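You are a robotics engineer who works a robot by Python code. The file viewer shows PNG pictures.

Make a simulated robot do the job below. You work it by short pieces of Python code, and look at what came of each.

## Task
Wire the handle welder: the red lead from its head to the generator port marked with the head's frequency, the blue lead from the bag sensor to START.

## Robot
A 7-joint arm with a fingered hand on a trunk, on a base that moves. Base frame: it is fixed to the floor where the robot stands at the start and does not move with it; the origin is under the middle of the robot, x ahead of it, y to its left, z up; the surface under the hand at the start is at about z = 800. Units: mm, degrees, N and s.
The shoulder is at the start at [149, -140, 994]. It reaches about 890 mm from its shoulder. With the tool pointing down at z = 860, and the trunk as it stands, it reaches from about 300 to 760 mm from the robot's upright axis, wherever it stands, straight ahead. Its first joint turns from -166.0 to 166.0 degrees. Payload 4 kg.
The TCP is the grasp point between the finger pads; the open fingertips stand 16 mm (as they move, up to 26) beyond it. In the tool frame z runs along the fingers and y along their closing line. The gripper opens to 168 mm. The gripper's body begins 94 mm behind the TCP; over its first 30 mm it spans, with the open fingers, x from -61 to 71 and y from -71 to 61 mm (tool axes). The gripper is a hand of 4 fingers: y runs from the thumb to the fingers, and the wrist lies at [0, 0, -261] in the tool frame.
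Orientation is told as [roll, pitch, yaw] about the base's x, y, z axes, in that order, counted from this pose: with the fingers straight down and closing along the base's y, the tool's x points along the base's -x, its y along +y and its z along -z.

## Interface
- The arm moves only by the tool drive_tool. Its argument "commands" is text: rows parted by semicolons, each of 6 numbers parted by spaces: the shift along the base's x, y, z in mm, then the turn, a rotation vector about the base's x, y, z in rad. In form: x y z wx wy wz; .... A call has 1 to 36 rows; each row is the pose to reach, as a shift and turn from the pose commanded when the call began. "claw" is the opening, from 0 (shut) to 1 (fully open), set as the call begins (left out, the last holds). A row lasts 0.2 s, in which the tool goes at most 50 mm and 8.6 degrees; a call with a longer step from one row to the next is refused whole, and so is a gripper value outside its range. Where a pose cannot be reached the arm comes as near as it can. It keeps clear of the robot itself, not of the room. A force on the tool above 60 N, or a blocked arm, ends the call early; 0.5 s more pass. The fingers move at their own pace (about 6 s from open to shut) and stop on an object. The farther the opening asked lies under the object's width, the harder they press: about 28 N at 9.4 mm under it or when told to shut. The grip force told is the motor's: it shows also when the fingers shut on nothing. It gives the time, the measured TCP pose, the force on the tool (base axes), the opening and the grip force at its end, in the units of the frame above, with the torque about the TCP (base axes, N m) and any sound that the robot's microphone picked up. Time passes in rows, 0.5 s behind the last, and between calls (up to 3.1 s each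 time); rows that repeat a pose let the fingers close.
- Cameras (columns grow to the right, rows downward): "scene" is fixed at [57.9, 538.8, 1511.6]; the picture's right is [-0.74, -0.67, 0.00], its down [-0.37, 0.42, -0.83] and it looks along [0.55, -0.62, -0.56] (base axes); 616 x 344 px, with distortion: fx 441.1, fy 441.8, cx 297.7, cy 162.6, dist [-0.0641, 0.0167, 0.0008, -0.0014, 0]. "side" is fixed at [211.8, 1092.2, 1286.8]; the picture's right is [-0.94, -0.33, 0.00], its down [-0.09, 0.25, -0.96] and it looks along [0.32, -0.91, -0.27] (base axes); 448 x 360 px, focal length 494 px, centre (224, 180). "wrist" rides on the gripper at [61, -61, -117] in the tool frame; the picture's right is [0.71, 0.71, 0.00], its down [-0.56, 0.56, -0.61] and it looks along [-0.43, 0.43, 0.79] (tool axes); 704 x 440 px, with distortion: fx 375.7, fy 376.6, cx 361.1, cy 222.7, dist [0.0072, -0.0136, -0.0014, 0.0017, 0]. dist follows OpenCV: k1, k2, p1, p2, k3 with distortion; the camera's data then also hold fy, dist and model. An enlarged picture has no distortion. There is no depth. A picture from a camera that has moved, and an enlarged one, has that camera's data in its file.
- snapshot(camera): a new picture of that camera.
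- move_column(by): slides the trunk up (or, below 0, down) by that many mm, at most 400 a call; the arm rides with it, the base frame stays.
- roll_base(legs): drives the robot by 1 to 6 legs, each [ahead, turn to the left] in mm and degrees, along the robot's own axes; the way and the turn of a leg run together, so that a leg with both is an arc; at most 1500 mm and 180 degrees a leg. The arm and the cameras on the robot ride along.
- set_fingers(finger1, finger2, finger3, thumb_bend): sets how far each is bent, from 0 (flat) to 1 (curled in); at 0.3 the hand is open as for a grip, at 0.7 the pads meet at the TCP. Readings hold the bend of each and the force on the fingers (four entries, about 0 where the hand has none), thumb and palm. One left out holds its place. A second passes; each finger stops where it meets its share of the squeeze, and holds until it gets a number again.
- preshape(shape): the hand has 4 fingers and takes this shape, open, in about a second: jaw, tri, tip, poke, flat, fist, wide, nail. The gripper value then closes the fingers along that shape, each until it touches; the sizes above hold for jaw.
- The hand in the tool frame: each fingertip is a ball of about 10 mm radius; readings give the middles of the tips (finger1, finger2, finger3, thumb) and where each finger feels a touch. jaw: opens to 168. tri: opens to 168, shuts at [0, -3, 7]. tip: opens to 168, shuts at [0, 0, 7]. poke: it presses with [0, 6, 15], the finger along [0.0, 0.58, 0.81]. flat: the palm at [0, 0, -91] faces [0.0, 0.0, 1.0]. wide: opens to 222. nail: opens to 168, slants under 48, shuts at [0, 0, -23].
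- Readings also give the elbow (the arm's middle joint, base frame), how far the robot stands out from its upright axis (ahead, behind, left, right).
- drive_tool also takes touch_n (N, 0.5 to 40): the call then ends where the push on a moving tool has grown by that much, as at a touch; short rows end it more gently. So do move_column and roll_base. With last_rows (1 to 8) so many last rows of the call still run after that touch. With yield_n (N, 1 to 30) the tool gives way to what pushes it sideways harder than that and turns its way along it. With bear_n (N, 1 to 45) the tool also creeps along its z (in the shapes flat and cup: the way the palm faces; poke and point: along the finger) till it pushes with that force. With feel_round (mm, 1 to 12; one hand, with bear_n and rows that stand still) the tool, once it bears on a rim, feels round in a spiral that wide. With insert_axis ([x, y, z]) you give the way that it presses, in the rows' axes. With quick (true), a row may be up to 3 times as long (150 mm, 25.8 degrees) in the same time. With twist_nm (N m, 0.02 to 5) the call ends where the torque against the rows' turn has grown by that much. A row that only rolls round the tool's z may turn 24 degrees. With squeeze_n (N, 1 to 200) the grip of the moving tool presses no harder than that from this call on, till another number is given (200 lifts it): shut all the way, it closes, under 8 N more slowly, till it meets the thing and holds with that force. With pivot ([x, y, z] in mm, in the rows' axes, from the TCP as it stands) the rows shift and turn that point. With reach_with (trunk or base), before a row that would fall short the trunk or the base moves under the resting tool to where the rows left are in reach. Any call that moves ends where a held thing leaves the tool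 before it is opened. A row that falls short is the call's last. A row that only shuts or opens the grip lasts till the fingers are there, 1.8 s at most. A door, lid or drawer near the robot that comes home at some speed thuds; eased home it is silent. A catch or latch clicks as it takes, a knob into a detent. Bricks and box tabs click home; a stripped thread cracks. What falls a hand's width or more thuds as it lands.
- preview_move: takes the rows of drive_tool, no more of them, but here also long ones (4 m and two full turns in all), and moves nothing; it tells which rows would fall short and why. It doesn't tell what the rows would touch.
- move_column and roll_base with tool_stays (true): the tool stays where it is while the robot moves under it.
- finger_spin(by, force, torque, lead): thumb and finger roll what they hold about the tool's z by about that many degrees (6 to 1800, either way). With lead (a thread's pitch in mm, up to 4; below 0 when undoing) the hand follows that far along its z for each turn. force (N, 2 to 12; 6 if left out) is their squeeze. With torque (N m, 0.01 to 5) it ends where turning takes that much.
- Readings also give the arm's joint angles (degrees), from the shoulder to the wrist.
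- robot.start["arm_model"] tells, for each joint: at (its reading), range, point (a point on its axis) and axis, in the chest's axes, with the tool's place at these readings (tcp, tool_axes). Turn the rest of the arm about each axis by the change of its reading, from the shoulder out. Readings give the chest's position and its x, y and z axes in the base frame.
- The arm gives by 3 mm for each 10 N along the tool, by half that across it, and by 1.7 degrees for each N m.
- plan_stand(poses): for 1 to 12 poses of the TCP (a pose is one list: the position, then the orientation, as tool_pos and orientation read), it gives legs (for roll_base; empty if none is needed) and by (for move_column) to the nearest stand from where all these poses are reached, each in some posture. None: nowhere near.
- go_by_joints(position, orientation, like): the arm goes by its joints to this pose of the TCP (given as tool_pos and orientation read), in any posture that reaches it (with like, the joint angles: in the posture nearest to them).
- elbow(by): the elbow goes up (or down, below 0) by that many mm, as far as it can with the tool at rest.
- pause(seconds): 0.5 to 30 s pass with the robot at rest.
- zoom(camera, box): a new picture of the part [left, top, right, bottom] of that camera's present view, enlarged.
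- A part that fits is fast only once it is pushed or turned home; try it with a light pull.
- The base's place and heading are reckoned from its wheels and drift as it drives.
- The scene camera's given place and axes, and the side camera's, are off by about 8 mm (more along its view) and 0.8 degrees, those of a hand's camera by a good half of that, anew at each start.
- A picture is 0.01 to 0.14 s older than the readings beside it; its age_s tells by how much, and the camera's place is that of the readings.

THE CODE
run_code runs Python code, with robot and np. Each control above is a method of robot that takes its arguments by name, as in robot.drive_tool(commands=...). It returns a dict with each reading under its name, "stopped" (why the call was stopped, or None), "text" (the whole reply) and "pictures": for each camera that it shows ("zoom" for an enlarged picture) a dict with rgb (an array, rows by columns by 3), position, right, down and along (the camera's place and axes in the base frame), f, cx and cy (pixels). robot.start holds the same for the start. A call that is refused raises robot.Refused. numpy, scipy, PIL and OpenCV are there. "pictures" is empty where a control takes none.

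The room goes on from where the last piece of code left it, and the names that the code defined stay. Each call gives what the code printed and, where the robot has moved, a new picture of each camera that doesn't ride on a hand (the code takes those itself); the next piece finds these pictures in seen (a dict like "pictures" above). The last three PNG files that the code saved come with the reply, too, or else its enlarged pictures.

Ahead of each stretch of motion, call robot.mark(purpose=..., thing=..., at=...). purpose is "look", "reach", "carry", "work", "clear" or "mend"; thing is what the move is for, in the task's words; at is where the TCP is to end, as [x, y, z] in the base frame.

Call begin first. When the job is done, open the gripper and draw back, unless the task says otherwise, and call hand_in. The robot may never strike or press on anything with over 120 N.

Request:
begin()

```text
The code runs in /workdir/runs/start0.
t: 0.0
tool_pos: [367.7, -335.4, 1113.9]
orientation: [0.1, 0.0, -0.1]
wrist_force: [0.3, 0.5, 0.3]
ft_torque: [0.01, -0.01, 0.0]
opening: 167.9
grasp_force: 0.2
shape: jaw
bend: [0.3, 0.3, 0.3, 0.3]
finger forces: [0.0, 0.0, 0.0, 0.0, 0.0, 0.0]
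fingertips: [[93.4, 0.1, 7.1], [-0.3, 93.3, 7.2], [-92.9, 0.2, 7.0], [-0.2, -93.6, 7.0]]
joint angles: [57.7, -12.7, -5.9, 95.9, -13.2, 90.0, -121.8]
elbow: [155.7, -145.9, 1335.7]
trunk travel left (down, up): [-558.0, 32.0]
robot x, y, heading: [4.4, 1.5, -0.0]
stands out: [473.0, 255.0, 267.0, 441.0]
chest position: [-0.2, 0.1, 1074.3]
chest axes: [[1.0, 0.0, 0.0], [0.0, 1.0, 0.0001], [0.0, -0.0001, 1.0]]
at 0 s; pictures: scene, side
```

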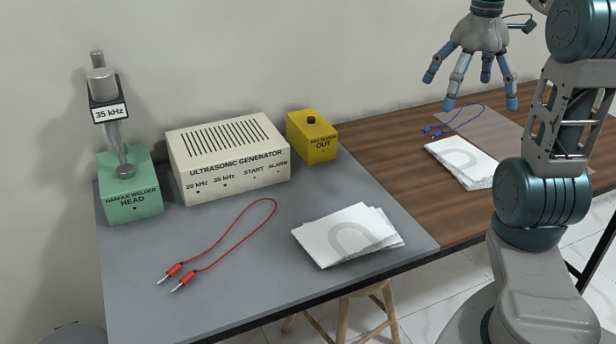

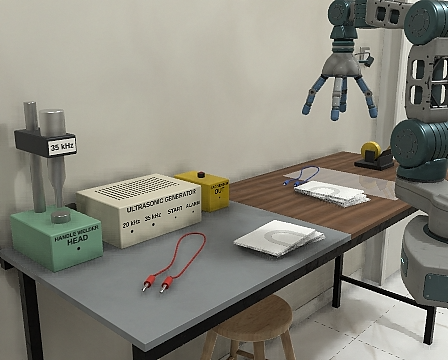

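```python
import json
print(robot.start.keys())
print(robot.start['arm_model'])
from PIL import Image
def save(p,name):
    Image.fromarray(np.asarray(p['rgb']).astype(np.uint8)).save(name)
Z={}
def zoom(cam,box,name):
    r=robot.zoom(camera=cam,box=box)
    p=r['pictures']['zoom']; Z[name]=p; save(p,name+'.png')
    print(name,{k:(v if k!='rgb' else v.shape) for k,v in p.items()})
    return p
zoom('scene',[80,130,200,240],'a');zoom('scene',[170,130,300,215],'b');zoom('scene',[270,95,360,175],'c')
```

```text
dict_keys(['stopped', 'text', 't', 'tool_pos', 'orientation', 'wrist_force', 'ft_torque', 'opening', 'grasp_force', 'shape', 'bend', 'finger forces', 'fingertips', 'joint angles', 'elbow', 'trunk travel left (down, up)', 'robot x, y, heading', 'stands out', 'chest position', 'chest axes', 'pictures', 'arm_model'])
{'at': [57.66, -12.65, -5.93, 95.94, -13.17, 89.99, -121.83], 'range': [[-164.0, 164.0], [-135.0, 135.0], [-84.0, 118.0], [2.0, 147.0], [-84.0, 84.0], [-115.0, 115.0], [-172.0, 172.0]], 'point': [[60.0, 0.1, -159.7], [148.8, -140.2, -79.7], [148.8, -140.2, 0.1], [154.9, -146.3, 264.7], [304.5, -295.9, 300.6], [368.1, -335.4, 300.6], [368.1, -335.4, 230.6]], 'axis': [[0.0, -0.0001, -1.0], [0.0, -0.0001, -1.0], [0.7073, 0.7069, 0.0], [0.7073, 0.7069, 0.0], [-0.0001, 0.0, -1.0], [0.5275, 0.8495, 0.0], [0.0, -0.0001, -1.0]], 'slides': [False, False, False, False, False, False, False], 'tcp': [368.1, -335.4, 39.8], 'tool_axes': [[-1.0, 0.0001, 0.0], [0.0001, 1.0, -0.0001], [0.0, -0.0001, -1.0]]}
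a {'position': array([  57.9,  538.8, 1511.6]), 'right': array([-0.7445, -0.6676,  0.    ]), 'down': array([-0.3722,  0.4152, -0.8301]), 'along': array([ 0.5542, -0.618 , -0.5576]), 'f': 1371.1, 'cx': 803.3, 'cy': 102.8, 'age_s': 0.033, 'rgb': (346, 616, 3)}
b {'position': array([  57.9,  538.8, 1511.6]), 'right': array([-0.7445, -0.6676,  0.    ]), 'down': array([-0.3722,  0.4152, -0.8301]), 'along': array([ 0.5542, -0.618 , -0.5576]), 'f': 1791.9, 'cx': 563.8, 'cy': 133.0, 'age_s': 0.033, 'rgb': (346, 616, 3)}
c {'position': array([  57.9,  538.8, 1511.6]), 'right': array([-0.7445, -0.6676,  0.    ]), 'down': array([-0.3722,  0.4152, -0.8301]), 'along': array([ 0.5542, -0.618 , -0.5576]), 'f': 1907.8, 'cx': 232.7, 'cy': 292.8, 'age_s': 0.033, 'rgb': (346, 616, 3)}
at 0 s; pictures: a.png, b.png, c.png
```

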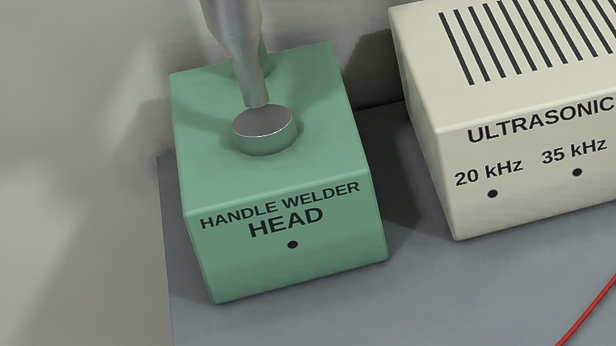

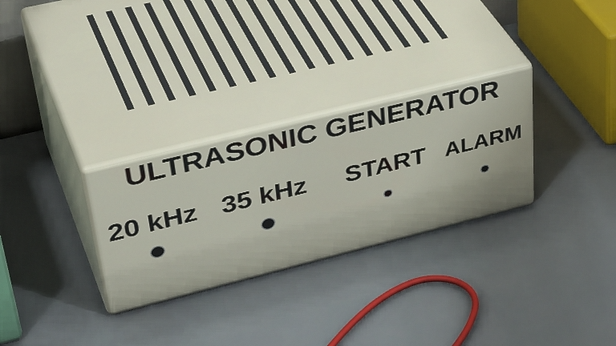

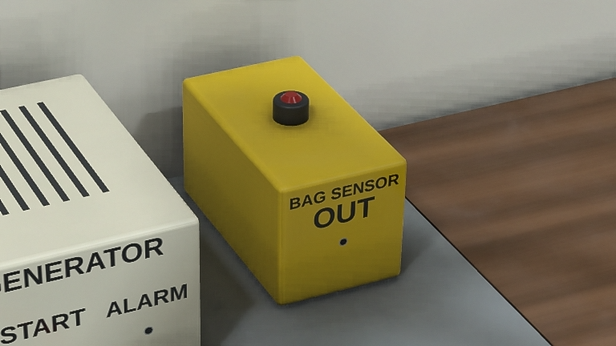

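```python
zoom('scene',[140,245,230,305],'d');zoom('scene',[410,95,500,150],'e');zoom('side',[130,225,220,300],'f')
```

```text
d {'position': array([  57.9,  538.8, 1511.6]), 'right': array([-0.7445, -0.6676,  0.    ]), 'down': array([-0.3722,  0.4152, -0.8301]), 'along': array([ 0.5542, -0.618 , -0.5576]), 'f': 2489.1, 'cx': 949.8, 'cy': -465.5, 'age_s': 0.033, 'rgb': (346, 616, 3)}
e {'position': array([  57.9,  538.8, 1511.6]), 'right': array([-0.7445, -0.6676,  0.    ]), 'down': array([-0.3722,  0.4152, -0.8301]), 'along': array([ 0.5542, -0.618 , -0.5576]), 'f': 2727.1, 'cx': -677.0, 'cy': 424.6, 'age_s': 0.033, 'rgb': (346, 616, 3)}
f {'position': array([ 211.8, 1092.2, 1286.8]), 'right': array([-0.944 , -0.3298,  0.    ]), 'down': array([-0.0879,  0.2515, -0.9639]), 'along': array([ 0.3179, -0.9099, -0.2664]), 'f': 2373.8, 'cx': 459.2, 'cy': -216.0, 'age_s': 0.015, 'rgb': (360, 448, 3)}
at 0 s; pictures: d.png, e.png, f.png
```

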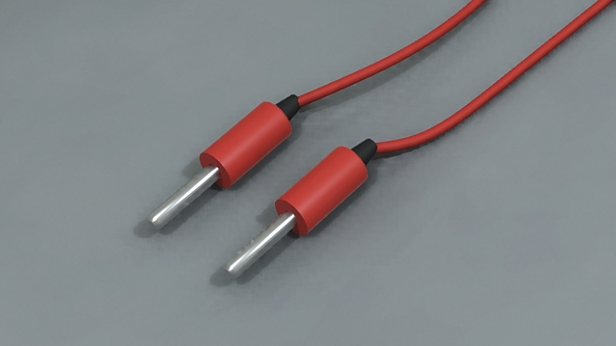

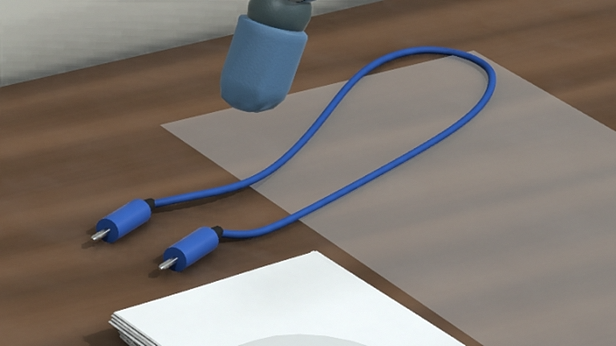

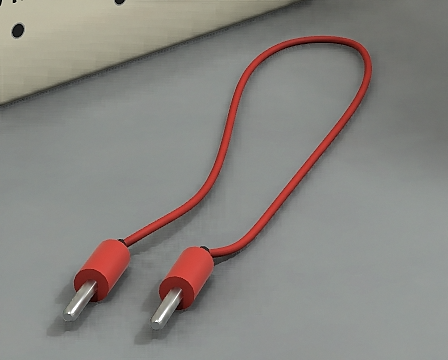

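```python
zoom('side',[265,155,345,205],'g');zoom('side',[50,200,170,275],'h');zoom('side',[140,170,240,245],'i')
```

```text
g {'position': array([ 211.8, 1092.2, 1286.8]), 'right': array([-0.944 , -0.3298,  0.    ]), 'down': array([-0.0879,  0.2515, -0.9639]), 'along': array([ 0.3179, -0.9099, -0.2664]), 'f': 2769.5, 'cx': -229.6, 'cy': 180.0, 'age_s': 0.015, 'rgb': (360, 448, 3)}
h {'position': array([ 211.8, 1092.2, 1286.8]), 'right': array([-0.944 , -0.3298,  0.    ]), 'down': array([-0.0879,  0.2515, -0.9639]), 'along': array([ 0.3179, -0.9099, -0.2664]), 'f': 1846.3, 'cx': 649.6, 'cy': -34.7, 'age_s': 0.015, 'rgb': (360, 448, 3)}
i {'position': array([ 211.8, 1092.2, 1286.8]), 'right': array([-0.944 , -0.3298,  0.    ]), 'down': array([-0.0879,  0.2515, -0.9639]), 'along': array([ 0.3179, -0.9099, -0.2664]), 'f': 2215.6, 'cx': 376.3, 'cy': 56.8, 'age_s': 0.015, 'rgb': (360, 448, 3)}
at 0 s; pictures: g.png, h.png, i.png
```

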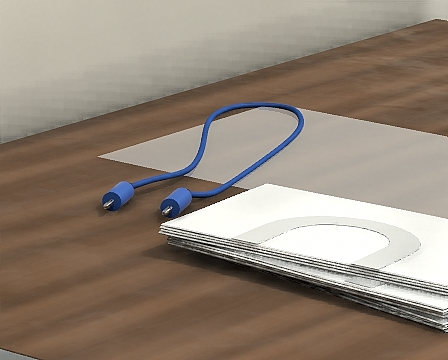

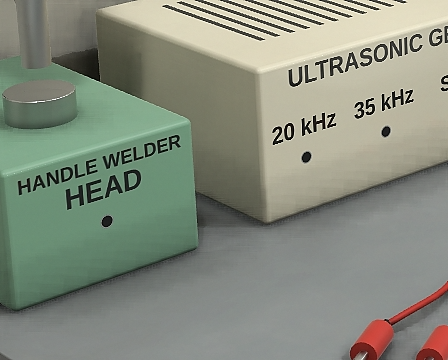

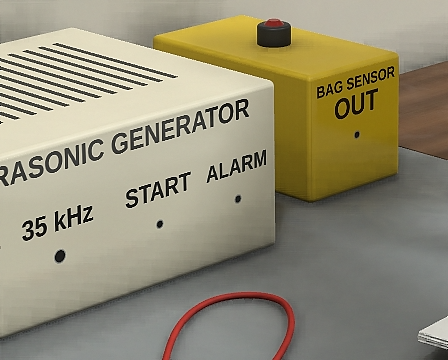

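```python
np.set_printoptions(precision=1,suppress=True,linewidth=150)
import cv2
def ray(p,u,v):
    if 'dist' in p and p.get('dist') is not None:
        K=np.array([[p['f'],0,p['cx']],[0,p.get('fy',p['f']),p['cy']],[0,0,1.]])
        x,y=cv2.undistortPoints(np.array([[[u,v]]],float),K,np.array(p['dist'],float))[0,0]
    else:
        x=(u-p['cx'])/p['f'];y=(v-p['cy'])/p['f']
    d=np.array(p['along'])+x*np.array(p['right'])+y*np.array(p['down'])
    return np.array(p['position'],float),d/np.linalg.norm(d)
def tri(*obs):
    A=np.zeros((3,3));b=np.zeros(3);rs=[]
    for n,u,v in obs:
        o,d=ray(Z[n] if isinstance(n,str) else n,u,v);M=np.eye(3)-np.outer(d,d);A+=M;b+=M@o;rs.append((o,M))
    x=np.linalg.solve(A,b)
    return x,np.array([np.linalg.norm(M@(x-o)) for o,M in rs])
def onz(n,u,v,z):
    o,d=ray(Z[n] if isinstance(n,str) else n,u,v);return o+d*(z-o[2])/d[2]
pts={'head':[('a',292.5,244.5),('h',107,221.5)],
'20':[('b',157.5,251.5),('h',306,157)],
'35':[('b',268,223.5),('h',386,131.5)],
'start':[('b',388,193),('i',159.5,224)],
'alarm':[('b',485,168.5),('i',238,199)],
'out':[('c',343.5,241.5),('i',357,134.5)],
'r1tip':[('d',153,222),('f',67,318)],
'r2tip':[('d',229,272),('f',156,326)],
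'r1face':[('d',215,171),('f',91,285)],
'r2face':[('d',291,218),('f',176,292)],
'b1tip':[('e',92,238),('g',104,207)],
'b2tip':[('e',160,267),('g',163,213)],
'genBL':[('b',110,313),('h',267,223)],
'genBR':[('b',534,203),('i',274,243)],
'genTL':[('b',84,169),('h',260,71)],
'genTR':[('b',532,65),('i',272,83)],
'headBL':[('a',216,303),('h',13,310)],
'headBR':[('a',388,260),('h',198,249)],
'senBL':[('c',279,304),('i',310,201)],
'senBR':[('c',400,274),('i',397,174)],
}
P={}
for k,o in pts.items():
    P[k],e=tri(*o);print(k,P[k],e)
```

```text
head [889.1 194.5 829.4] [6.2 6.2]
20 [830.   50.2 826.6] [6. 6.]
35 [802.6 -15.5 825.3] [6. 6.]
start [772.4 -91.1 823.3] [5.8 5.8]
alarm [ 746.4 -155.2  821.7] [5.7 5.7]
out [ 724.9 -322.2  817.9] [5.8 5.8]
r1tip [679.1 276.4 796.1] [4.5 4.5]
r2tip [639.1 271.3 796.7] [4.3 4.3]
r1face [682.4 247.6 796.9] [4.2 4.2]
r2face [643.4 242.  797.1] [3.8 3.8]
b1tip [ 598.8 -691.4  770.5] [5.1 5.1]
b2tip [ 557.2 -688.1  770.7] [4.5 4.5]
genBL [844.3  81.8 788.7] [6.1 6.1]
genBR [ 735.7 -190.7  779.8] [5. 5.]
genTL [843.1  82.  898.5] [7. 7.]
genTR [ 736.  -190.9  890.7] [5.6 5.6]
headBL [919.7 251.3 789.8] [5.7 5.7]
headBR [866.1 132.5 787.8] [6.1 6.1]
senBL [ 744.5 -279.   779.9] [5.8 5.8]
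senBR [ 710.9 -369.7  774.7] [5.7 5.7]
at 0 s; pictures: none, as the robot has not moved
```

```python
def snap(cam,name):
    r=robot.snapshot(camera=cam);p=r['pictures'][cam];Z[name]=p;save(p,name+'.png')
    p['reading']={k:v for k,v in r.items() if k not in('pictures',)}
    return p
p=snap('wrist','w0');print({k:v for k,v in p.items() if k!='rgb'})
zoom('scene',[400,0,560,120],'j');zoom('side',[290,20,400,130],'k')
```

```text
{'position': array([ 306. , -396.1, 1230.6]), 'right': array([-0.7,  0.7, -0. ]), 'down': array([0.6, 0.6, 0.6]), 'along': array([ 0.4,  0.4, -0.8]), 'f': 375.7, 'cx': 361.1, 'cy': 222.7, 'fy': 376.6, 'dist': array([ 0., -0., -0.,  0.,  0.]), 'model': 'radial', 'age_s': 0.03, 'reading': {'stopped': None, 'text': 'taken', 'taken': ''}}
j {'position': array([  57.9,  538.8, 1511.6]), 'right': array([-0.7, -0.7,  0. ]), 'down': array([-0.4,  0.4, -0.8]), 'along': array([ 0.6, -0.6, -0.6]), 'f': 1222.7, 'cx': -210.4, 'cy': 464.9, 'age_s': 0.033, 'rgb': (346, 616, 3)}
k {'position': array([ 211.8, 1092.2, 1286.8]), 'right': array([-0.9, -0.3,  0. ]), 'down': array([-0.1,  0.3, -1. ]), 'along': array([ 0.3, -0.9, -0.3]), 'f': 1618.5, 'cx': -172.0, 'cy': 523.6, 'age_s': 0.015, 'rgb': (360, 448, 3)}
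at 0 s; pictures: w0.png, j.png, k.png
```

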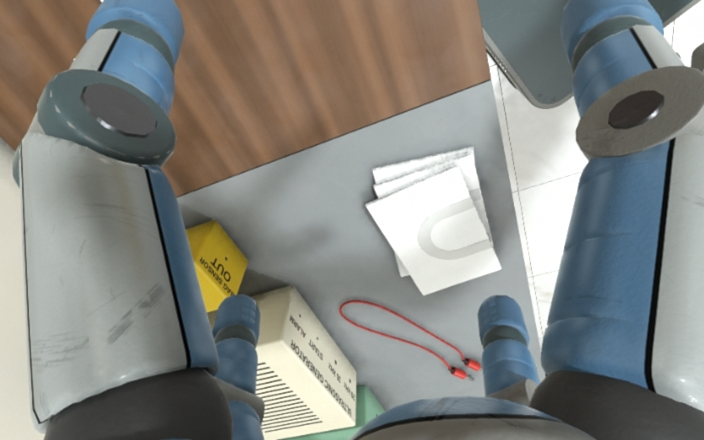

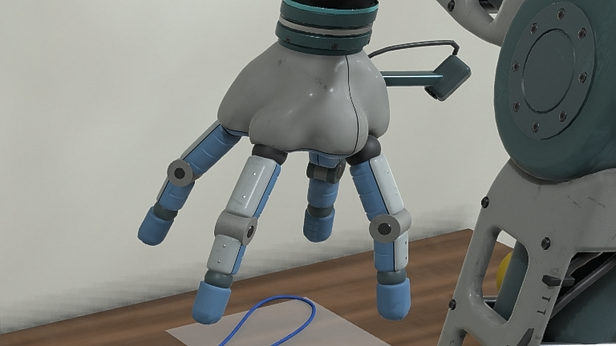

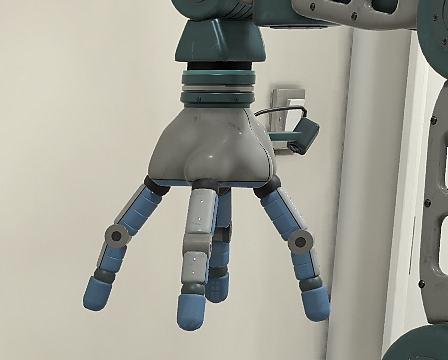

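```python
def zoom(cam,box,name):
    r=robot.zoom(camera=cam,box=[float(b) for b in box])
    p=r['pictures']['zoom']; Z[name]=p; p['cam']=cam; p['state']=STATE; save(p,name+'.png')
    return p
STATE={k:v for k,v in robot.start.items() if k!='pictures'}
for n in 'abcdej': Z[n]['cam']='scene'
for n in 'fghik': Z[n]['cam']='side'
Z['w0']['cam']='wrist';Z['w0']['state']=STATE
zoom('scene',[415,55,525,117],'l');zoom('side',[305,62,380,122],'m');zoom('side',[0,95,130,275],'n')
print(repr(robot.start['tool_pos']),repr(robot.start['orientation']), list(Z['w0']['right']), list(Z['w0']['position']))
```

```text
[367.7, -335.4, 1113.9] [0.1, 0.0, -0.1] [np.float64(-0.7074), np.float64(0.7068), np.float64(-0.0007)] [np.float64(306.0), np.float64(-396.1), np.float64(1230.6)]
at 0 s; pictures: l.png, m.png, n.png
```

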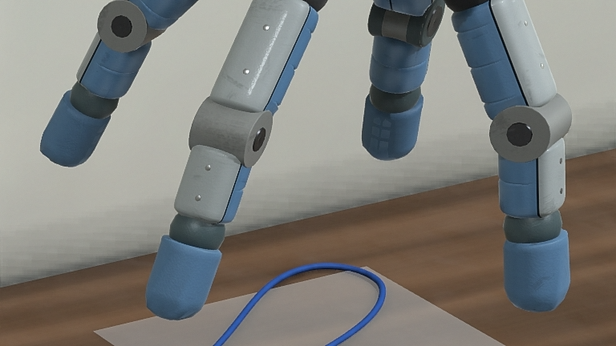

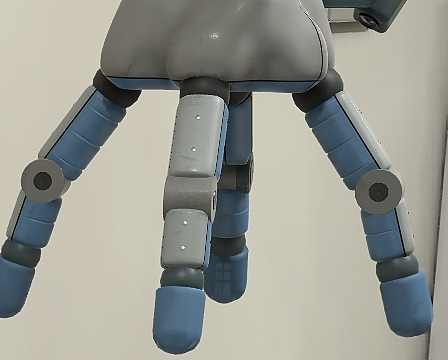

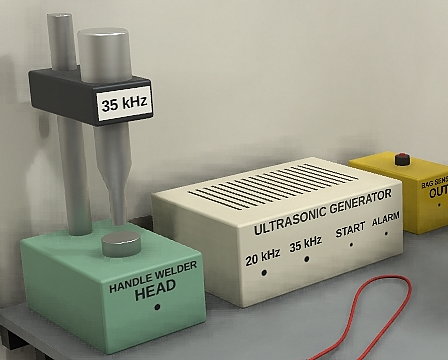

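```python
zoom('wrist',[410,330,527,403],'w0a');zoom('wrist',[245,280,400,400],'w0b');zoom('wrist',[160,215,290,305],'w0c')
```

```text
at 0 s; pictures: w0a.png, w0b.png, w0c.png
```

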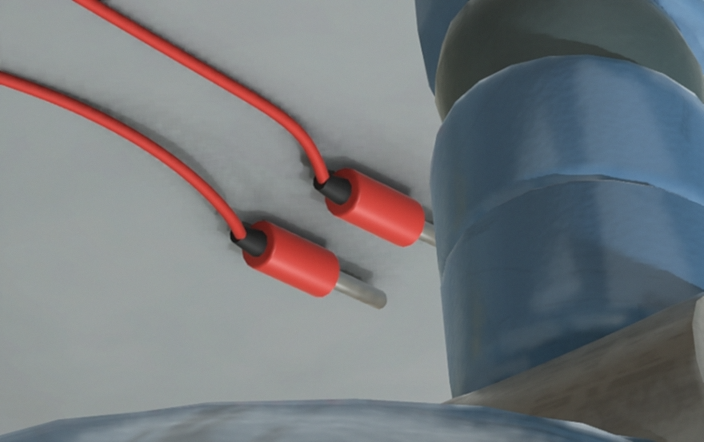

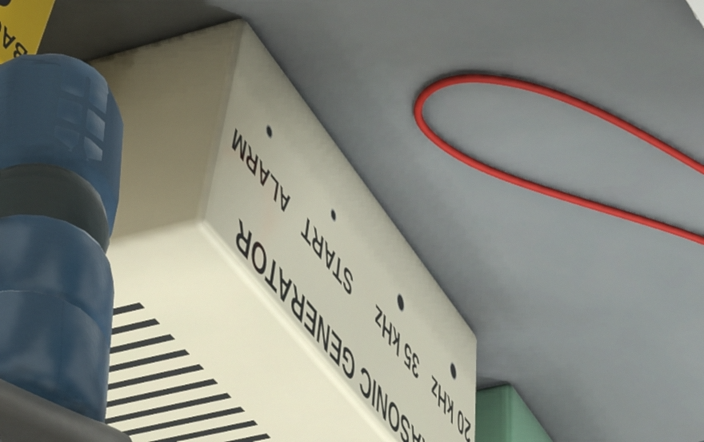

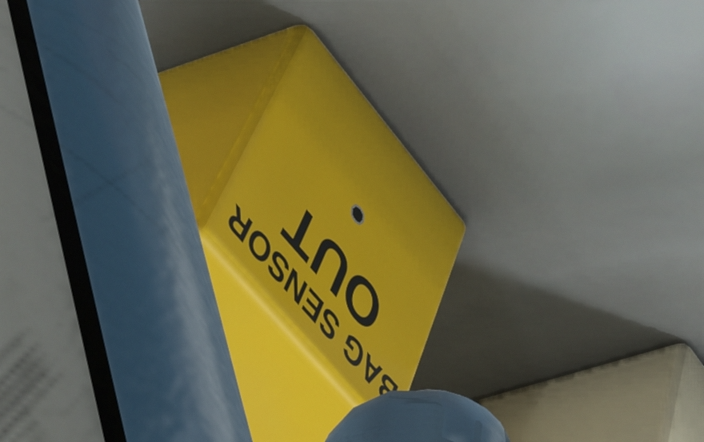

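```python
from scipy.spatial.transform import Rotation as Rot
from scipy.optimize import least_squares
from scipy import ndimage as ndi
R0=np.diag([-1.,1,-1])
def Rtool(o): return Rot.from_euler('xyz',o,degrees=True).as_matrix()@R0
def ori(R): return Rot.from_matrix(R@R0).as_euler('xyz',degrees=True)
def blob(n,u,v,r=11):
    g=Z[n]['rgb'].astype(float)[:,:,1]
    u0,v0=int(round(u)),int(round(v))
    s=g[v0-r:v0+r+1,u0-r:u0+r+1]
    bg=np.median(np.r_[s[0],s[-1],s[:,0],s[:,-1]]);lo=s[r-2:r+3,r-2:r+3].min()
    w=np.clip((bg-s)/(bg-lo),0,1);m=w>0.5
    lab,_=ndi.label(m);m=lab==lab[r,r];m=ndi.binary_dilation(m,iterations=1)
    w=np.clip((w-0.25)/0.5,0,1)*m
    yy,xx=np.mgrid[-r:r+1,-r:r+1]
    return (n,u0+(w*xx).sum()/w.sum(),v0+(w*yy).sum()/w.sum())
CAL={'scene':np.zeros(6),'side':np.zeros(6),'wrist':np.zeros(6)}
def cam(p,cal=None):
    c=(cal or CAL)[p['cam']]
    Rc=np.c_[p['right'],p['down'],p['along']]
    U,_,Vt=np.linalg.svd(Rc);Rc=U@Vt
    return np.array(p['position'],float)+Rc@c[:3],Rc@Rot.from_rotvec(np.radians(c[3:])).as_matrix()
def proj(p,X,cal=None):
    p=Z[p] if isinstance(p,str) else p
    o,Rc=cam(p,cal);q=(np.asarray(X,float)-o)@Rc
    x=q[...,0]/q[...,2];y=q[...,1]/q[...,2]
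    if p.get('dist') is not None:
        k1,k2,p1,p2,k3=p['dist'];r2=x*x+y*y;f=1+k1*r2+k2*r2**2+k3*r2**3
        x,y=x*f+2*p1*x*y+p2*(r2+2*x*x),y*f+p1*(r2+2*y*y)+2*p2*x*y
    return np.stack([p['cx']+p['f']*x-0.5,p['cy']+p.get('fy',p['f'])*y-0.5],-1)
def ray(p,u,v):
    p=Z[p] if isinstance(p,str) else p
    u=u+0.5;v=v+0.5
    if p.get('dist') is not None:
        K=np.array([[p['f'],0,p['cx']],[0,p.get('fy',p['f']),p['cy']],[0,0,1.]])
        x,y=cv2.undistortPoints(np.array([[[u,v]]],float),K,np.array(p['dist'],float))[0,0]
    else:
        x=(u-p['cx'])/p['f'];y=(v-p['cy'])/p['f']
    o,Rc=cam(p);d=Rc@np.array([x,y,1.]);return o,d/np.linalg.norm(d)
OBS={k:list(pts[k]) for k in ['head','20','35','start','alarm','out','r1tip','r2tip','b1tip','b2tip']}
OBS['20'].append(('w0b',453,371));OBS['35'].append(('w0b',400,302));OBS['start'].append(('w0b',333,214));OBS['alarm'].append(('w0b',269,131));OBS['out'].append(('w0c',357,214))
OBS['r1tip'].append(('w0a',383,301))
HOLES=['head','20','35','start','alarm','out']
for k in HOLES: OBS[k]=[blob(*o) for o in OBS[k]]
Rs=Rtool(STATE['orientation']);Ps=np.array(STATE['tool_pos'])
ft=[Ps+Rs@np.array(t) for t in STATE['fingertips']]
print(np.array(ft))
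for n in ['j','k','l','m','w0']: print(n,proj(n,np.array(ft)).round(1).tolist())
```

```text
[[ 274.3 -335.1 1106.8]
 [ 368.2 -242.1 1106.9]
 [ 460.6 -335.3 1106.9]
 [ 367.7 -429.  1106.7]]
j [[372.1, 316.2], [192.4, 320.3], [139.9, 245.7], [299.3, 242.0]]
k [[315.2, 296.9], [188.4, 306.1], [95.3, 287.6], [214.7, 279.8]]
l [[495.9, 304.0], [147.0, 312.0], [45.1, 167.2], [354.5, 160.0]]
m [[405.8, 292.4], [174.3, 309.1], [4.5, 275.4], [222.5, 261.2]]
w0 [[584.8, 18.0], [488.3, 310.2], [230.5, 309.1], [133.8, 17.4]]
at 0 s; pictures: none, as the robot has not moved
```

```python
KNOWN=[('l',536,280,ft[0],3),('l',178,288,ft[1],3),('l',68,139,ft[2],3),('l',389,132,ft[3],3),
('m',409,313,ft[0],2.5),('m',178,329,ft[1],2.5),('m',225,281,ft[3],2.5),('k',95,299,ft[2],1.5),
('w0',501,316,ft[1],3),('w0',238,316,ft[2],3)]
def BA(verbose=True):
    keys=list(OBS)
    x0=np.r_[CAL['scene'],CAL['side'],CAL['wrist'],np.concatenate([P[k] if k in P else tri(*OBS[k])[0] for k in keys])]
    def f(x):
        cal={'scene':x[:6],'side':x[6:12],'wrist':x[12:18]};X=dict(zip(keys,x[18:].reshape(-1,3)))
        r=[x[:6]/[6,6,10,.6,.6,.6],x[6:12]/[6,6,10,.6,.6,.6],x[12:18]/[3,3,5,.35,.35,.35]]
        for k in keys:
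            for n,u,v in OBS[k]:
                r.append((proj(n,X[k],cal)-[u,v])/(0.5 if k in HOLES else 1.5))
        for n,u,v,Y,s in KNOWN: r.append((proj(n,Y,cal)-[u,v])/s)
        r.append(np.array([X[k][2]-X['35'][2] for k in ['20','start','alarm']])/0.1)
        r.append(np.array([X['r1tip'][2]-X['r2tip'][2],X['b1tip'][2]-X['b2tip'][2]])/0.5)
        r.append(np.array([X['r1tip'][2]-X['b1tip'][2]-1])/1.5)
        return np.concatenate(r)
    s=least_squares(f,x0);x=s.x
    CAL.update({'scene':x[:6],'side':x[6:12],'wrist':x[12:18]})
    for k,v in zip(keys,x[18:].reshape(-1,3)): P[k]=v
    if verbose:
        print('cost',s.cost,{k:v.round(2).tolist() for k,v in CAL.items()})
        for k in keys: print(k,P[k],[(proj(n,P[k])-[u,v]).round(1).tolist() for n,u,v in OBS[k]])
BA()
for k,o in pts.items():
    if k not in OBS: P[k],e=tri(*o);print(k,P[k],e)
print('anvil top',tri(('a',262,120),('h',39,91)))
print('horn bottom',tri(('a',256,101),('h',36,64)))
print('head TL',tri(('a',183,216),('h',0,170)),tri(('a',367,168),('h',184,124)))
print('sensor top',tri(('c',277,191),('i',311,79)),'button',tri(('c',291,97),('i',274,24)))
Z['s0']=dict(robot.start['pictures']['scene'],cam='scene')
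print('plate',tri(('s0',93,125),('n',96,126)),tri(('s0',129,117),('n',154,116)))
```

```text
cost 7.629396586889308 {'scene': [0.73, 0.85, 16.64, -0.47, -0.32, -0.19], 'side': [-1.26, -0.14, 4.37, 0.37, 0.05, -0.15], 'wrist': [-2.73, -1.46, 3.56, 0.23, -0.53, 0.04]}
head [873.8 204.8 838.9] [[0.0, 0.0], [-0.0, -0.0]]
20 [813.5  67.  838.7] [[0.1, -0.0], [-0.1, 0.1], [0.0, 0.0]]
35 [786.1   4.7 838.7] [[0.1, -0.0], [-0.1, 0.1], [0.0, 0.1]]
start [754.9 -66.  838.7] [[0.1, -0.1], [0.0, 0.1], [0.0, 0.1]]
alarm [ 728.6 -125.6  838.7] [[0.0, -0.1], [0.0, 0.1], [0.0, 0.0]]
out [ 704.5 -279.   839.1] [[-0.2, 0.1], [0.1, -0.2], [0.0, -0.1]]
r1tip [669.5 282.7 806.1] [[-0.8, 0.5], [0.7, -0.7], [-0.5, -0.5]]
r2tip [631.1 277.  806.1] [[0.1, 0.2], [-0.2, -0.2]]
b1tip [ 577.  -609.   804.4] [[-0.2, 0.2], [0.2, -0.6]]
b2tip [ 538.1 -606.5  804.4] [[-0.0, -0.0], [0.1, -0.1]]
r1face [673.1 254.5 806.6] [0.3 0.3]
r2face [634.9 248.9 807. ] [0.5 0.5]
genBL [827.8  97.2 801.2] [0.3 0.3]
genBR [ 717.3 -158.7  799.1] [0.5 0.5]
genTL [827.4  96.7 907.5] [0.7 0.7]
genTR [ 717.8 -159.   905.8] [0.5 0.5]
headBL [904.  259.8 799.2] [0.3 0.3]
headBR [849.8 145.5 799.3] [0.1 0.1]
senBL [ 724.2 -240.3  801. ] [0.1 0.1]
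senBR [ 690.1 -323.2  798.4] [0.1 0.1]
anvil top (array([938.2, 176.1, 906.3]), array([0.2, 0.2]))
horn bottom (array([938. , 176.8, 924.3]), array([0., 0.]))
head TL (array([898.7, 264.9, 889.9]), array([1.5, 1.5])) (array([856.7, 142.2, 883. ]), array([0.6, 0.6]))
sensor top (array([ 721.3, -234.1,  889.3]), array([1., 1.])) button (array([ 778.6, -312.8,  902.8]), array([0.4, 0.4]))
plate (array([ 917.7,  226.3, 1051.7]), array([0., 0.])) (array([ 893.6,  156.1, 1050.6]), array([0.1, 0.1]))
at 0 s; pictures: none, as the robot has not moved
```

```python
def upd(r,show=True):
    global STATE
    STATE={k:v for k,v in r.items() if k!='pictures'}
    if show: print(r['text'])
    return r
robot.mark(purpose='reach',thing='red lead plug',at=[675,238,815])
r=upd(robot.preshape(shape='tip'))
zoom('side',[285,35,400,128],'k1');zoom('scene',[390,0,570,115],'j1')
```

```text
t: 0.9
tool_pos: [367.7, -335.4, 1113.9]
orientation: [0.1, 0.0, -0.1]
wrist_force: [-1.5, 0.1, 0.8]
ft_torque: [0.02, 0.04, -0.03]
opening: 167.9
grasp_force: 0.2
shape: tip
bend: [0.08, 0.3, 0.08, 0.3]
finger forces: [0.0, 0.0, 0.0, 0.0, 0.1, 0.1]
fingertips: [[121.0, -0.1, -9.5], [-0.3, 93.3, 7.2], [-120.8, 0.4, -9.7], [-0.2, -93.6, 7.0]]
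joint angles: [57.7, -12.6, -5.9, 95.9, -13.2, 90.0, -121.8]
elbow: [155.7, -145.9, 1335.7]
trunk travel left (down, up): [-558.0, 32.0]
robot x, y, heading: [4.4, 1.5, -0.0]
stands out: [502.0, 255.0, 267.0, 441.0]
chest position: [-0.2, 0.1, 1074.3]
chest axes: [[1.0, 0.0, 0.0], [0.0, 1.0, 0.0001], [0.0, -0.0001, 1.0]]
at 1 s; pictures: scene, side, k1.png, j1.png
```

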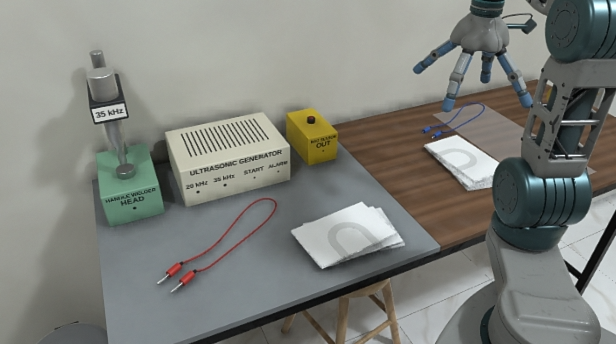

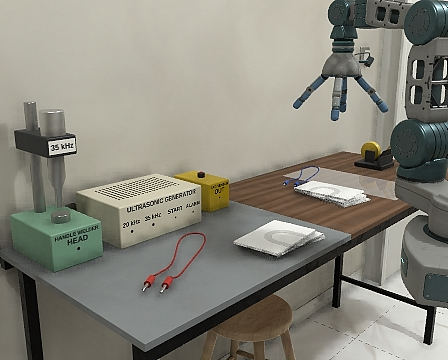

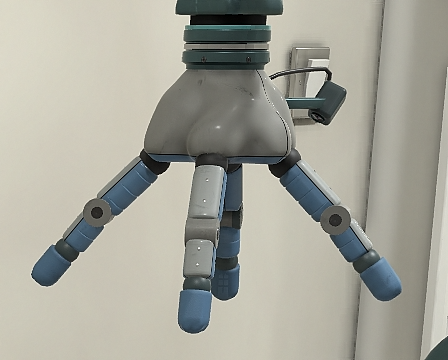

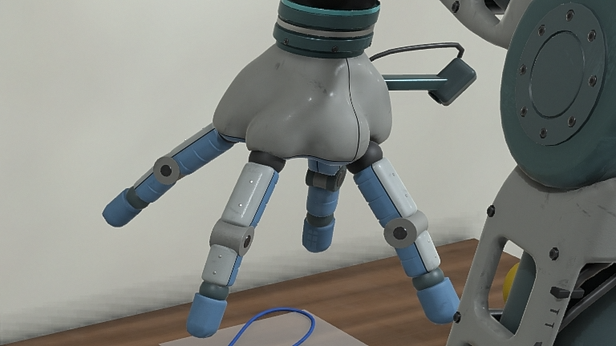

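```python
r=upd(robot.set_fingers(finger1=0.0,finger3=1.0))
zoom('side',[285,35,400,128],'k2');zoom('scene',[390,0,570,115],'j2')
```

```text
t: 2.2
tool_pos: [367.7, -335.4, 1113.9]
orientation: [0.1, 0.0, -0.1]
wrist_force: [0.2, 0.2, -0.4]
mean force: [-0.03, 0.17, -0.24]
ft_torque: [-0.01, 0.03, 0.02]
opening: 143.0
grasp_force: 0.1
shape: fingers
bend: [0.0, 0.3, 0.4, 0.3]
finger forces: [0.0, 0.0, 0.1, 0.1, 0.0, 0.1]
fingertips: [[126.2, 0.0, -14.8], [-0.3, 93.3, 7.2], [-71.6, -0.5, 14.0], [-0.2, -93.6, 7.0]]
joint angles: [57.7, -12.6, -5.9, 95.9, -13.2, 90.0, -121.8]
elbow: [155.7, -145.9, 1335.7]
trunk travel left (down, up): [-558.0, 32.0]
robot x, y, heading: [4.4, 1.5, -0.0]
stands out: [451.0, 255.0, 267.0, 441.0]
chest position: [-0.2, 0.1, 1074.3]
chest axes: [[1.0, 0.0, 0.0], [0.0, 1.0, 0.0001], [0.0, -0.0001, 1.0]]
at 2 s; pictures: scene, side, k2.png, j2.png
```

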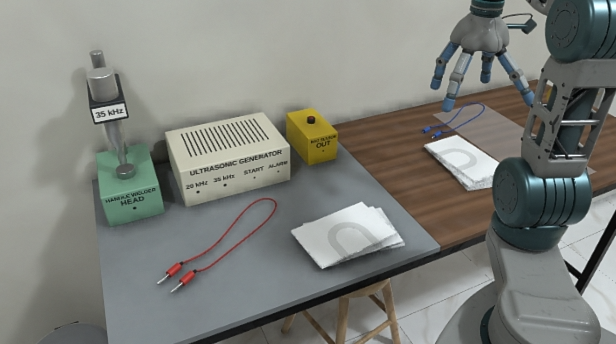

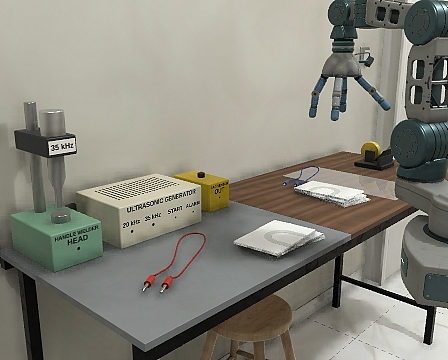

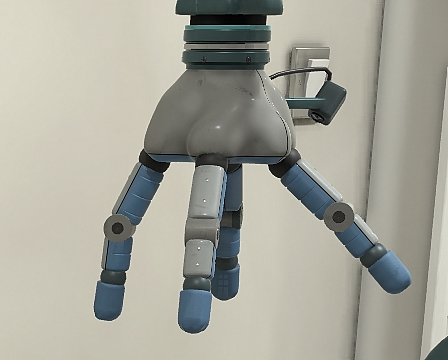

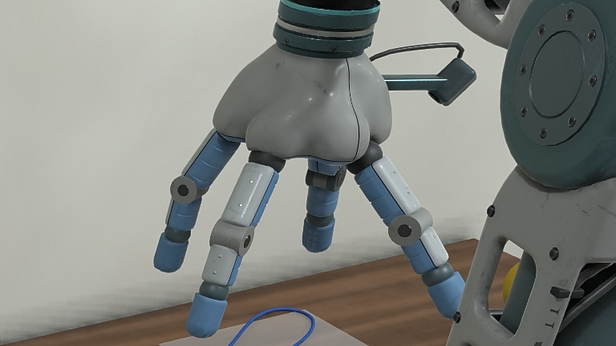

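```python
def Rof(psi,th,phi=0):
    psi,th,phi=np.radians([psi,th,phi])
    f=np.array([np.cos(psi),np.sin(psi),0]);U=np.array([0,0,1.])
    z=f*np.sin(th)-U*np.cos(th);x=f*np.cos(th)+U*np.sin(th)
    return Rot.from_rotvec(f*phi).as_matrix()@np.c_[x,np.cross(z,x),z]
PSI=-23.8
FW=np.array([np.cos(np.radians(PSI)),np.sin(np.radians(PSI)),0]);LF=np.array([-FW[1],FW[0],0]);UP=np.array([0,0,1.])
def pose(p,R): return [float(v) for v in np.r_[p,ori(R)]]
poses={'r1':([675,238,815],Rof(97,45)),'r2':([637,233,815],Rof(97,45)),'head':(P['head']-25*FW+5*UP,Rof(PSI,45)),'35':(P['35']-25*FW+5*UP,Rof(PSI,45)),
'b1':([575,-635,815],Rof(86,45)),'b2':([536,-632,815],Rof(86,45)),'out':(P['out']-25*FW+5*UP,Rof(PSI,45)),'start':(P['start']-25*FW+5*UP,Rof(PSI,45))}
def rowtxt(rows): return '; '.join(' '.join('%.4f'%v for v in r) for r in rows)
def cur(): return np.array(STATE['tool_pos'],float),Rtool(STATE['orientation'])
def preview(wps):
    p0,R_=cur()
    return robot.preview_move(commands=rowtxt([np.r_[np.array(p)-p0,Rot.from_matrix(R@R_.T).as_rotvec()] for p,R in wps]))
for k,(p,R) in poses.items():
    print(k,preview([(p,R)])['text'])
print(robot.plan_stand(poses=[pose(*poses[k]) for k in ['r1','r2','head','35']])['text'])
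print(robot.plan_stand(poses=[pose(*poses[k]) for k in ['b1','b2','out','start']])['text'])
print(robot.plan_stand(poses=[pose(*poses[k]) for k in poses])['text'])
for nm,uv in {'edge1':(440,250),'edge2':(215,335),'edge3':(490,232),'bagA':(292,229),'bagB':(362,202),'bagC':(404,243),'bagD':(324,268),'bag2a':(424,145),'bag2b':(457,135),'bag2c':(467,190),'loop':(272,200),'bloop':(483,104)}.items(): print(nm,onz('s0',*uv,800))
```

```text
r1 every row is in reach
fingertips at the last pose, as now bent (base frame): [[666.0, 316.0, 914.0], [767.0, 254.0, 810.0], [680.0, 198.0, 754.0], [582.0, 231.0, 810.0]]
r2 every row is in reach
fingertips at the last pose, as now bent (base frame): [[628.0, 311.0, 914.0], [729.0, 249.0, 810.0], [642.0, 193.0, 754.0], [544.0, 226.0, 810.0]]
head would fall short: row 1 (row 1: joint 5, 6 at its end (1 is at the shoulder); short by 410.0 mm and 84.0 degrees; another posture of the arm reaches the last pose; with reach_with the robot looks for a place from which the rows are in reach)
fingertips at the last pose, as now bent (base frame): [[923.0, 183.0, 943.0], [819.0, 128.0, 839.0], [814.0, 231.0, 783.0], [893.0, 298.0, 839.0]]
35 would fall short: row 1 (row 1: joint 5, 6 at its end (1 is at the shoulder); short by 313.0 mm and 84.0 degrees; another posture of the arm reaches the last pose; with reach_with the robot looks for a place from which the rows are in reach)
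fingertips at the last pose, as now bent (base frame): [[835.0, -17.0, 943.0], [731.0, -72.0, 838.0], [727.0, 31.0, 783.0], [805.0, 98.0, 838.0]]
b1 would fall short: row 1 (row 1: joint 6 at its end (1 is at the shoulder); short by 276.0 mm and 60.0 degrees; no clear posture reaches the last pose from here; with reach_with the robot looks for a place from which the rows are in reach)
fingertips at the last pose, as now bent (base frame): [[581.0, -557.0, 914.0], [669.0, -636.0, 810.0], [573.0, -675.0, 754.0], [483.0, -624.0, 810.0]]
b2 would fall short: row 1 (row 1: joint 6 at its end (1 is at the shoulder); short by 256.0 mm and 57.0 degrees; no clear posture reaches the last pose from here; with reach_with the robot looks for a place from which the rows are in reach)
fingertips at the last pose, as now bent (base frame): [[542.0, -554.0, 914.0], [630.0, -633.0, 810.0], [534.0, -672.0, 754.0], [444.0, -621.0, 810.0]]
out would fall short: row 1 (row 1: joint 4, 5 at its end (1 is at the shoulder); short by 234.0 mm and 88.0 degrees; another posture of the arm reaches the last pose; with reach_with the robot looks for a place from which the rows are in reach)
fingertips at the last pose, as now bent (base frame): [[754.0, -301.0, 943.0], [649.0, -356.0, 839.0], [645.0, -253.0, 784.0], [724.0, -186.0, 839.0]]
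start would fall short: row 1 (row 1: joint 4, 5, 6 at its end (1 is at the shoulder); short by 271.0 mm and 81.0 degrees; another posture of the arm reaches the last pose; with reach_with the robot looks for a place from which the rows are in reach)
fingertips at the last pose, as now bent (base frame): [[804.0, -88.0, 943.0], [700.0, -143.0, 838.0], [695.0, -40.0, 783.0], [774.0, 27.0, 838.0]]
legs: [[0.0, 45.0], [212.1, 0.0], [0.0, -45.0]]
by: 0.0
legs: [[0.0, -80.5], [456.2, 0.0], [0.0, 110.5]]
by: 0.0
legs: None
by: None
edge1 [ 294.  -189.2  800. ]
edge2 [495.2 277.  800. ]
edge3 [ 233.4 -319.6  800. ]
bagA [581.7 -20.7 800. ]
bagB [ 518.5 -209.4  800. ]
bagC [ 364.9 -154.9  800. ]
bagD [451.4  21.3 800. ]
bag2a [ 535.4 -554.8  800. ]
bag2b [ 487.1 -678.5  800. ]
bag2c [ 342.5 -433.5  800. ]
loop [690.4 -64.3 800. ]
bloop [ 513.5 -944.8  800. ]
at 2 s; pictures: scene, side
```

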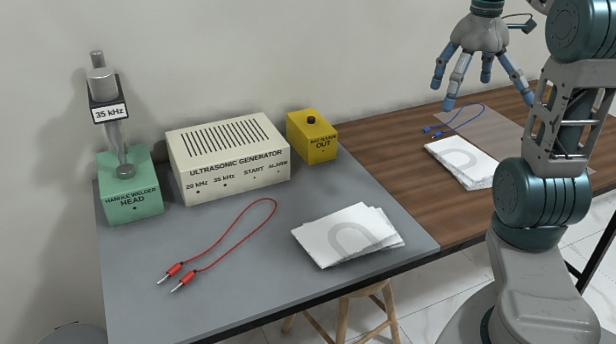

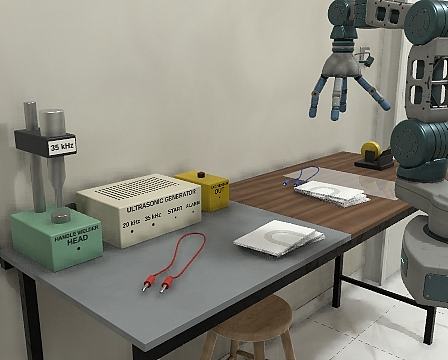

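```python
AM=robot.start['arm_model']
QA=np.array(AM['at']);QR=np.array(AM['range']);QP=np.array(AM['point']);QX=np.array(AM['axis']);QX/=np.linalg.norm(QX,axis=1)[:,None]
def FK(q,chest=None,Rch=None):
    chest=np.array(STATE['chest position']) if chest is None else chest
    Rch=np.array(STATE['chest axes']).T if Rch is None else Rch
    R=Rch.copy();t=chest.copy();J=[]
    for i in range(7):
        J.append(R@QP[i]+t)
        Ri=Rot.from_rotvec(QX[i]*np.radians(q[i]-QA[i])).as_matrix()
        t=t+R@(QP[i]-Ri@QP[i]);R=R@Ri
    return R@np.array(AM['tcp'])+t,R@np.array(AM['tool_axes']).T,np.array(J)
print(FK(STATE['joint angles']))
def IK(p,R,q0,chest=None,Rch=None,w=0.3):
    mid=QR.mean(1);half=(QR[:,1]-QR[:,0])/2
    def f(q):
        a,B,_=FK(q,chest,Rch)
        return np.r_[a-p,np.degrees(Rot.from_matrix(B@R.T).as_rotvec())*3,w*10*((q-mid)/half)**3]
    s=least_squares(f,np.clip(q0,QR[:,0]+.1,QR[:,1]-.1),bounds=(QR[:,0],QR[:,1]))
    return s.x,np.linalg.norm(s.fun[:6])
rng=np.random.default_rng(0)
for k,(p,R) in poses.items():
    sols=[]
    for i in range(8):
        q,e=IK(np.array(p),R,rng.uniform(QR[:,0],QR[:,1])*0.6)
        if e<2 and not any(np.abs(q-s).max()<5 for s in sols): sols.append(q)
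    print(k,[s.round().tolist() for s in sols])
up=lambda k,h=60:(np.array(poses[k][0])+h*UP,poses[k][1])
print(preview([up('r1'),poses['r1'],up('r1'),poses['head'],up('r2'),poses['r2'],up('r2'),poses['35']])['text'])
```

```text
(array([ 367.6, -335.8, 1114.1]), array([[-1.,  0., -0.],
       [ 0.,  1., -0.],
       [ 0., -0., -1.]]), array([[  59.8,    0.2,  914.6],
       [ 148.5, -140.2,  994.6],
       [ 148.5, -140.2, 1074.4],
       [ 154.7, -146.4, 1339. ],
       [ 304.1, -296.2, 1374.9],
       [ 367.6, -335.8, 1374.9],
       [ 367.6, -335.8, 1304.9]]))
r1 [[6.0, -7.0, 70.0, 59.0, -61.0, 36.0, 38.0]]
r2 [[12.0, -15.0, 61.0, 78.0, -54.0, 30.0, 29.0]]
head [[-34.0, 7.0, 74.0, 42.0, 38.0, 26.0, 112.0]]
35 [[-53.0, 56.0, 49.0, 90.0, 14.0, -2.0, 105.0]]
b1 []
b2 []
out [[-18.0, 60.0, 41.0, 106.0, -13.0, -10.0, 74.0], [59.0, -54.0, 40.0, 109.0, 13.0, -12.0, 106.0]]
start [[-46.0, 59.0, 43.0, 101.0, 8.0, -9.0, 99.0], [29.0, -51.0, 41.0, 108.0, 30.0, -4.0, 128.0]]
would fall short: row 4, 5, 8 (row 4: the arm can't take that pose from this posture; short by 178.0 mm and 238.0 degrees; another posture of the arm reaches the last pose; with reach_with the robot looks for a place from which the rows are in reach)
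fingertips at the last pose, as now bent (base frame): [[835.0, -17.0, 943.0], [731.0, -72.0, 838.0], [727.0, 31.0, 783.0], [805.0, 98.0, 838.0]]
at 2 s; pictures: scene, side
```

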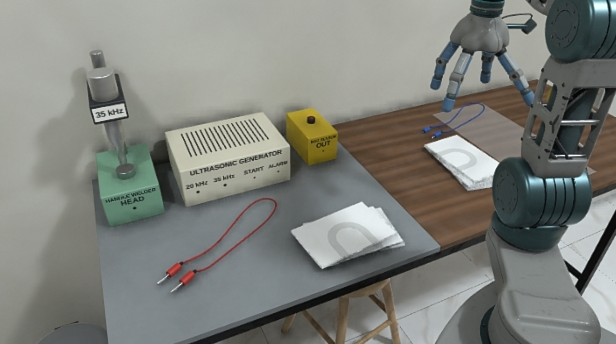

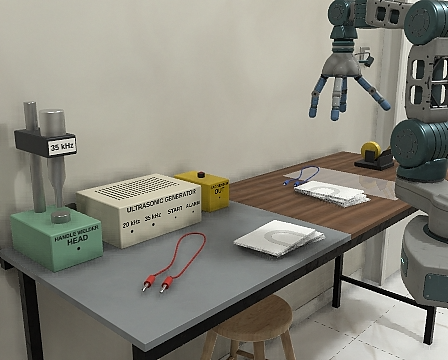

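```python
def unwrap(R,prev):
    v=Rot.from_matrix(R).as_rotvec();a=np.linalg.norm(v)
    if a<1e-9: return v
    c=[v/a*(a+2*np.pi*k) for k in(-1,0,1)]
    return min(c,key=lambda w:np.linalg.norm(w-prev))
def torows(path,p0,R_):
    rows=[];prev=np.zeros(3)
    for p,R in path:
        prev=unwrap(R@R_.T,prev);rows.append(np.r_[np.array(p)-p0,prev])
    return rows
def preview(wps):
    return robot.preview_move(commands=rowtxt(torows(wps,*cur())))
print(preview([up('r1'),poses['r1'],up('r1'),([740,240,880],Rof(35,45)),poses['head'],([740,240,880],Rof(35,45)),up('r2'),poses['r2'],up('r2'),([680,140,880],Rof(35,45)),poses['35']])['text'])
def cmask(n,col):
    a=Z[n]['rgb'].astype(float);r,g,b=a[...,0],a[...,1],a[...,2]
    if col=='r': return (r-np.maximum(g,b))/(r+g+b+30)>0.13
    return ((b-r)/(r+g+b+30)>0.17)&((b-g)/(r+g+b+30)>0.115)
def bodycontour(n,u,v,col,k=15):
    m=cmask(n,col).astype(np.uint8)
    m=cv2.morphologyEx(m,cv2.MORPH_OPEN,cv2.getStructuringElement(cv2.MORPH_ELLIPSE,(3,3)))
    lab,_=ndi.label(m);m=(lab==lab[v,u]).astype(np.uint8)
    c=max(cv2.findContours(m,cv2.RETR_EXTERNAL,cv2.CHAIN_APPROX_NONE)[0],key=len)[:,0,:].astype(float)
    return c
ANG=np.radians(np.arange(0,360,7.5));DIRS=np.c_[np.cos(ANG),np.sin(ANG)]
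def axv(psi,el): 
    psi,el=np.radians([psi,el]);return np.array([np.cos(psi)*np.cos(el),np.sin(psi)*np.cos(el),np.sin(el)])
def ring(c,a,r,n=72):
    u=np.cross(a,[0.01,0.02,1]);u/=np.linalg.norm(u);w=np.cross(a,u);t=np.linspace(0,2*np.pi,n,endpoint=False)
    return c+r*(np.outer(np.cos(t),u)+np.outer(np.sin(t),w))
def fitbody(views,col,c0,psi0,L0=28,r0=8,fix=False):
    sup=[(n,(bodycontour(n,u,v,col)@DIRS.T).max(0)+0.3) for n,u,v in views]
    def f(x):
        a=axv(x[3],x[4]);X=np.r_[ring(x[:3]+a*x[5]/2,a,x[6]-.5),ring(x[:3]-a*x[5]/2,a,x[6]-.5),ring(x[:3]+a*(x[5]/2-.5),a,x[6]),ring(x[:3]-a*(x[5]/2-.5),a,x[6])]
        return np.concatenate([(proj(n,X)@DIRS.T).max(0)-s for n,s in sup]+[np.array([x[5]-L0,x[6]-r0])*(50 if fix else 0)])
    s=least_squares(f,np.r_[c0,psi0,0,L0,r0],loss='soft_l1');return s.x,np.sqrt(np.mean(s.fun**2))
np.set_printoptions(precision=2)
print(fitbody([('d',250,140),('f',105,262),('w0a',295,260)],'r',[675,240,807],97))
print(fitbody([('d',325,187),('f',190,270),('w0a',380,210)],'r',[637,235,807],97))
print(fitbody([('e',125,218),('g',122,192)],'b',[575,-632,806],87,24,7))
print(fitbody([('e',193,246),('g',180,199)],'b',[537,-632,806],87,24,7))
```

```text
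every row is in reach
fingertips at the last pose, as now bent (base frame): [[835.0, -17.0, 943.0], [731.0, -72.0, 838.0], [727.0, 31.0, 783.0], [805.0, 98.0, 838.0]]
(array([675.52, 238.86, 806.41,  94.79,  -4.23,  30.38,   8.33]), np.float64(89.8800527113368))
(array([638.02, 233.27, 806.4 ,  87.03,  -9.36,  31.17,   9.19]), np.float64(76.62832840230998))
(array([ 521.12, -512.98,  876.47,  -64.01,  -30.37,  286.49,    6.36]), np.float64(27.066772096653732))
(array([ 527.57, -608.43,  823.12,   73.56,    9.98,    1.  ,   17.99]), np.float64(43.88534955513546))
at 2 s; pictures: scene, side
```

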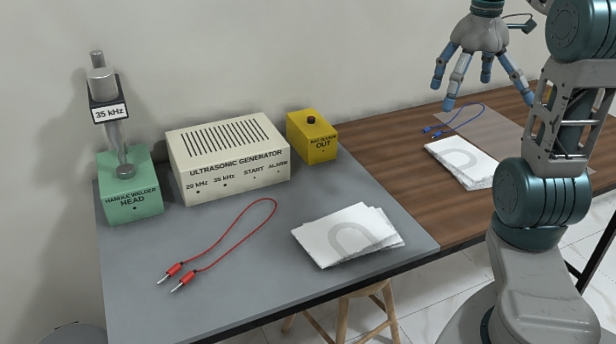

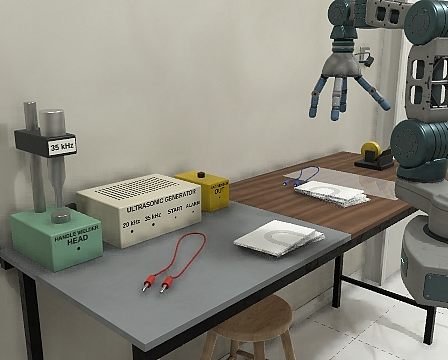

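```python
def bodycontour(n,u,v,col,k=None):
    m=cmask(n,col).astype(np.uint8)
    m=ndi.binary_fill_holes(cv2.morphologyEx(m,cv2.MORPH_CLOSE,np.ones((3,3),np.uint8))).astype(np.uint8)
    if k is None: k=int(ndi.distance_transform_edt(m)[max(0,v-12):v+13,max(0,u-12):u+13].max()*0.95)|1
    o=cv2.morphologyEx(m,cv2.MORPH_OPEN,cv2.getStructuringElement(cv2.MORPH_ELLIPSE,(k,k)))
    lab,_=ndi.label(o);o=lab==lab[v,u]
    m=(ndi.binary_dilation(o,iterations=max(2,k//5))&(m>0)).astype(np.uint8)
    return max(cv2.findContours(m,cv2.RETR_EXTERNAL,cv2.CHAIN_APPROX_NONE)[0],key=len)[:,0,:].astype(float)
F={}
F['r1']=fitbody([('d',250,140),('f',105,262),('w0a',295,260)],'r',[675,240,807],97)
F['r2']=fitbody([('d',325,187),('f',190,270),('w0a',380,210)],'r',[637,235,807],97)
F['b1']=fitbody([('e',128,216),('g',123,191)],'b',[575,-632,806],87,24,7)
F['b2']=fitbody([('e',196,244),('g',181,198)],'b',[537,-632,806],87,24,7)
for k in F: print(k,F[k])
def overlay(n,sets,name,crop=None,s=1):
    im=Z[n]['rgb'].copy()
    if crop: im=im[crop[1]:crop[3],crop[0]:crop[2]]
    im=cv2.resize(im,None,fx=s,fy=s,interpolation=cv2.INTER_CUBIC)
    for X in sets:
        for u,v in np.atleast_2d(proj(n,X)):
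            if crop: u-=crop[0];v-=crop[1]
            cv2.circle(im,(int(round((u+.5)*s-.5)),int(round((v+.5)*s-.5))),1,(0,255,0),-1)
    Image.fromarray(im).save(name)
def body(x): 
    a=axv(x[3],x[4]);return np.r_[ring(x[:3]+a*x[5]/2,a,x[6],24),ring(x[:3]-a*x[5]/2,a,x[6],24)]
overlay('d',[body(F['r1'][0]),body(F['r2'][0])],'o1.png',[120,70,420,300],2)
overlay('e',[body(F['b1'][0]),body(F['b2'][0])],'o2.png',[70,180,250,290],4)
```

```text
r1 (array([674.59, 239.51, 807.77,  93.39,  -5.31,  29.29,   7.55]), np.float64(2.45494509764519))
r2 (array([636.55, 233.69, 807.72,  93.65,  -5.34,  29.28,   7.59]), np.float64(2.7303868718390607))
b1 (array([ 571.79, -631.51,  807.67,   88.3 ,    3.68,   32.17,    6.28]), np.float64(0.9152341645441607))
b2 (array([ 533.09, -628.75,  807.45,   89.79,    5.51,   33.72,    6.38]), np.float64(0.8172085599995121))
at 2 s; pictures: o1.png, o2.png
```

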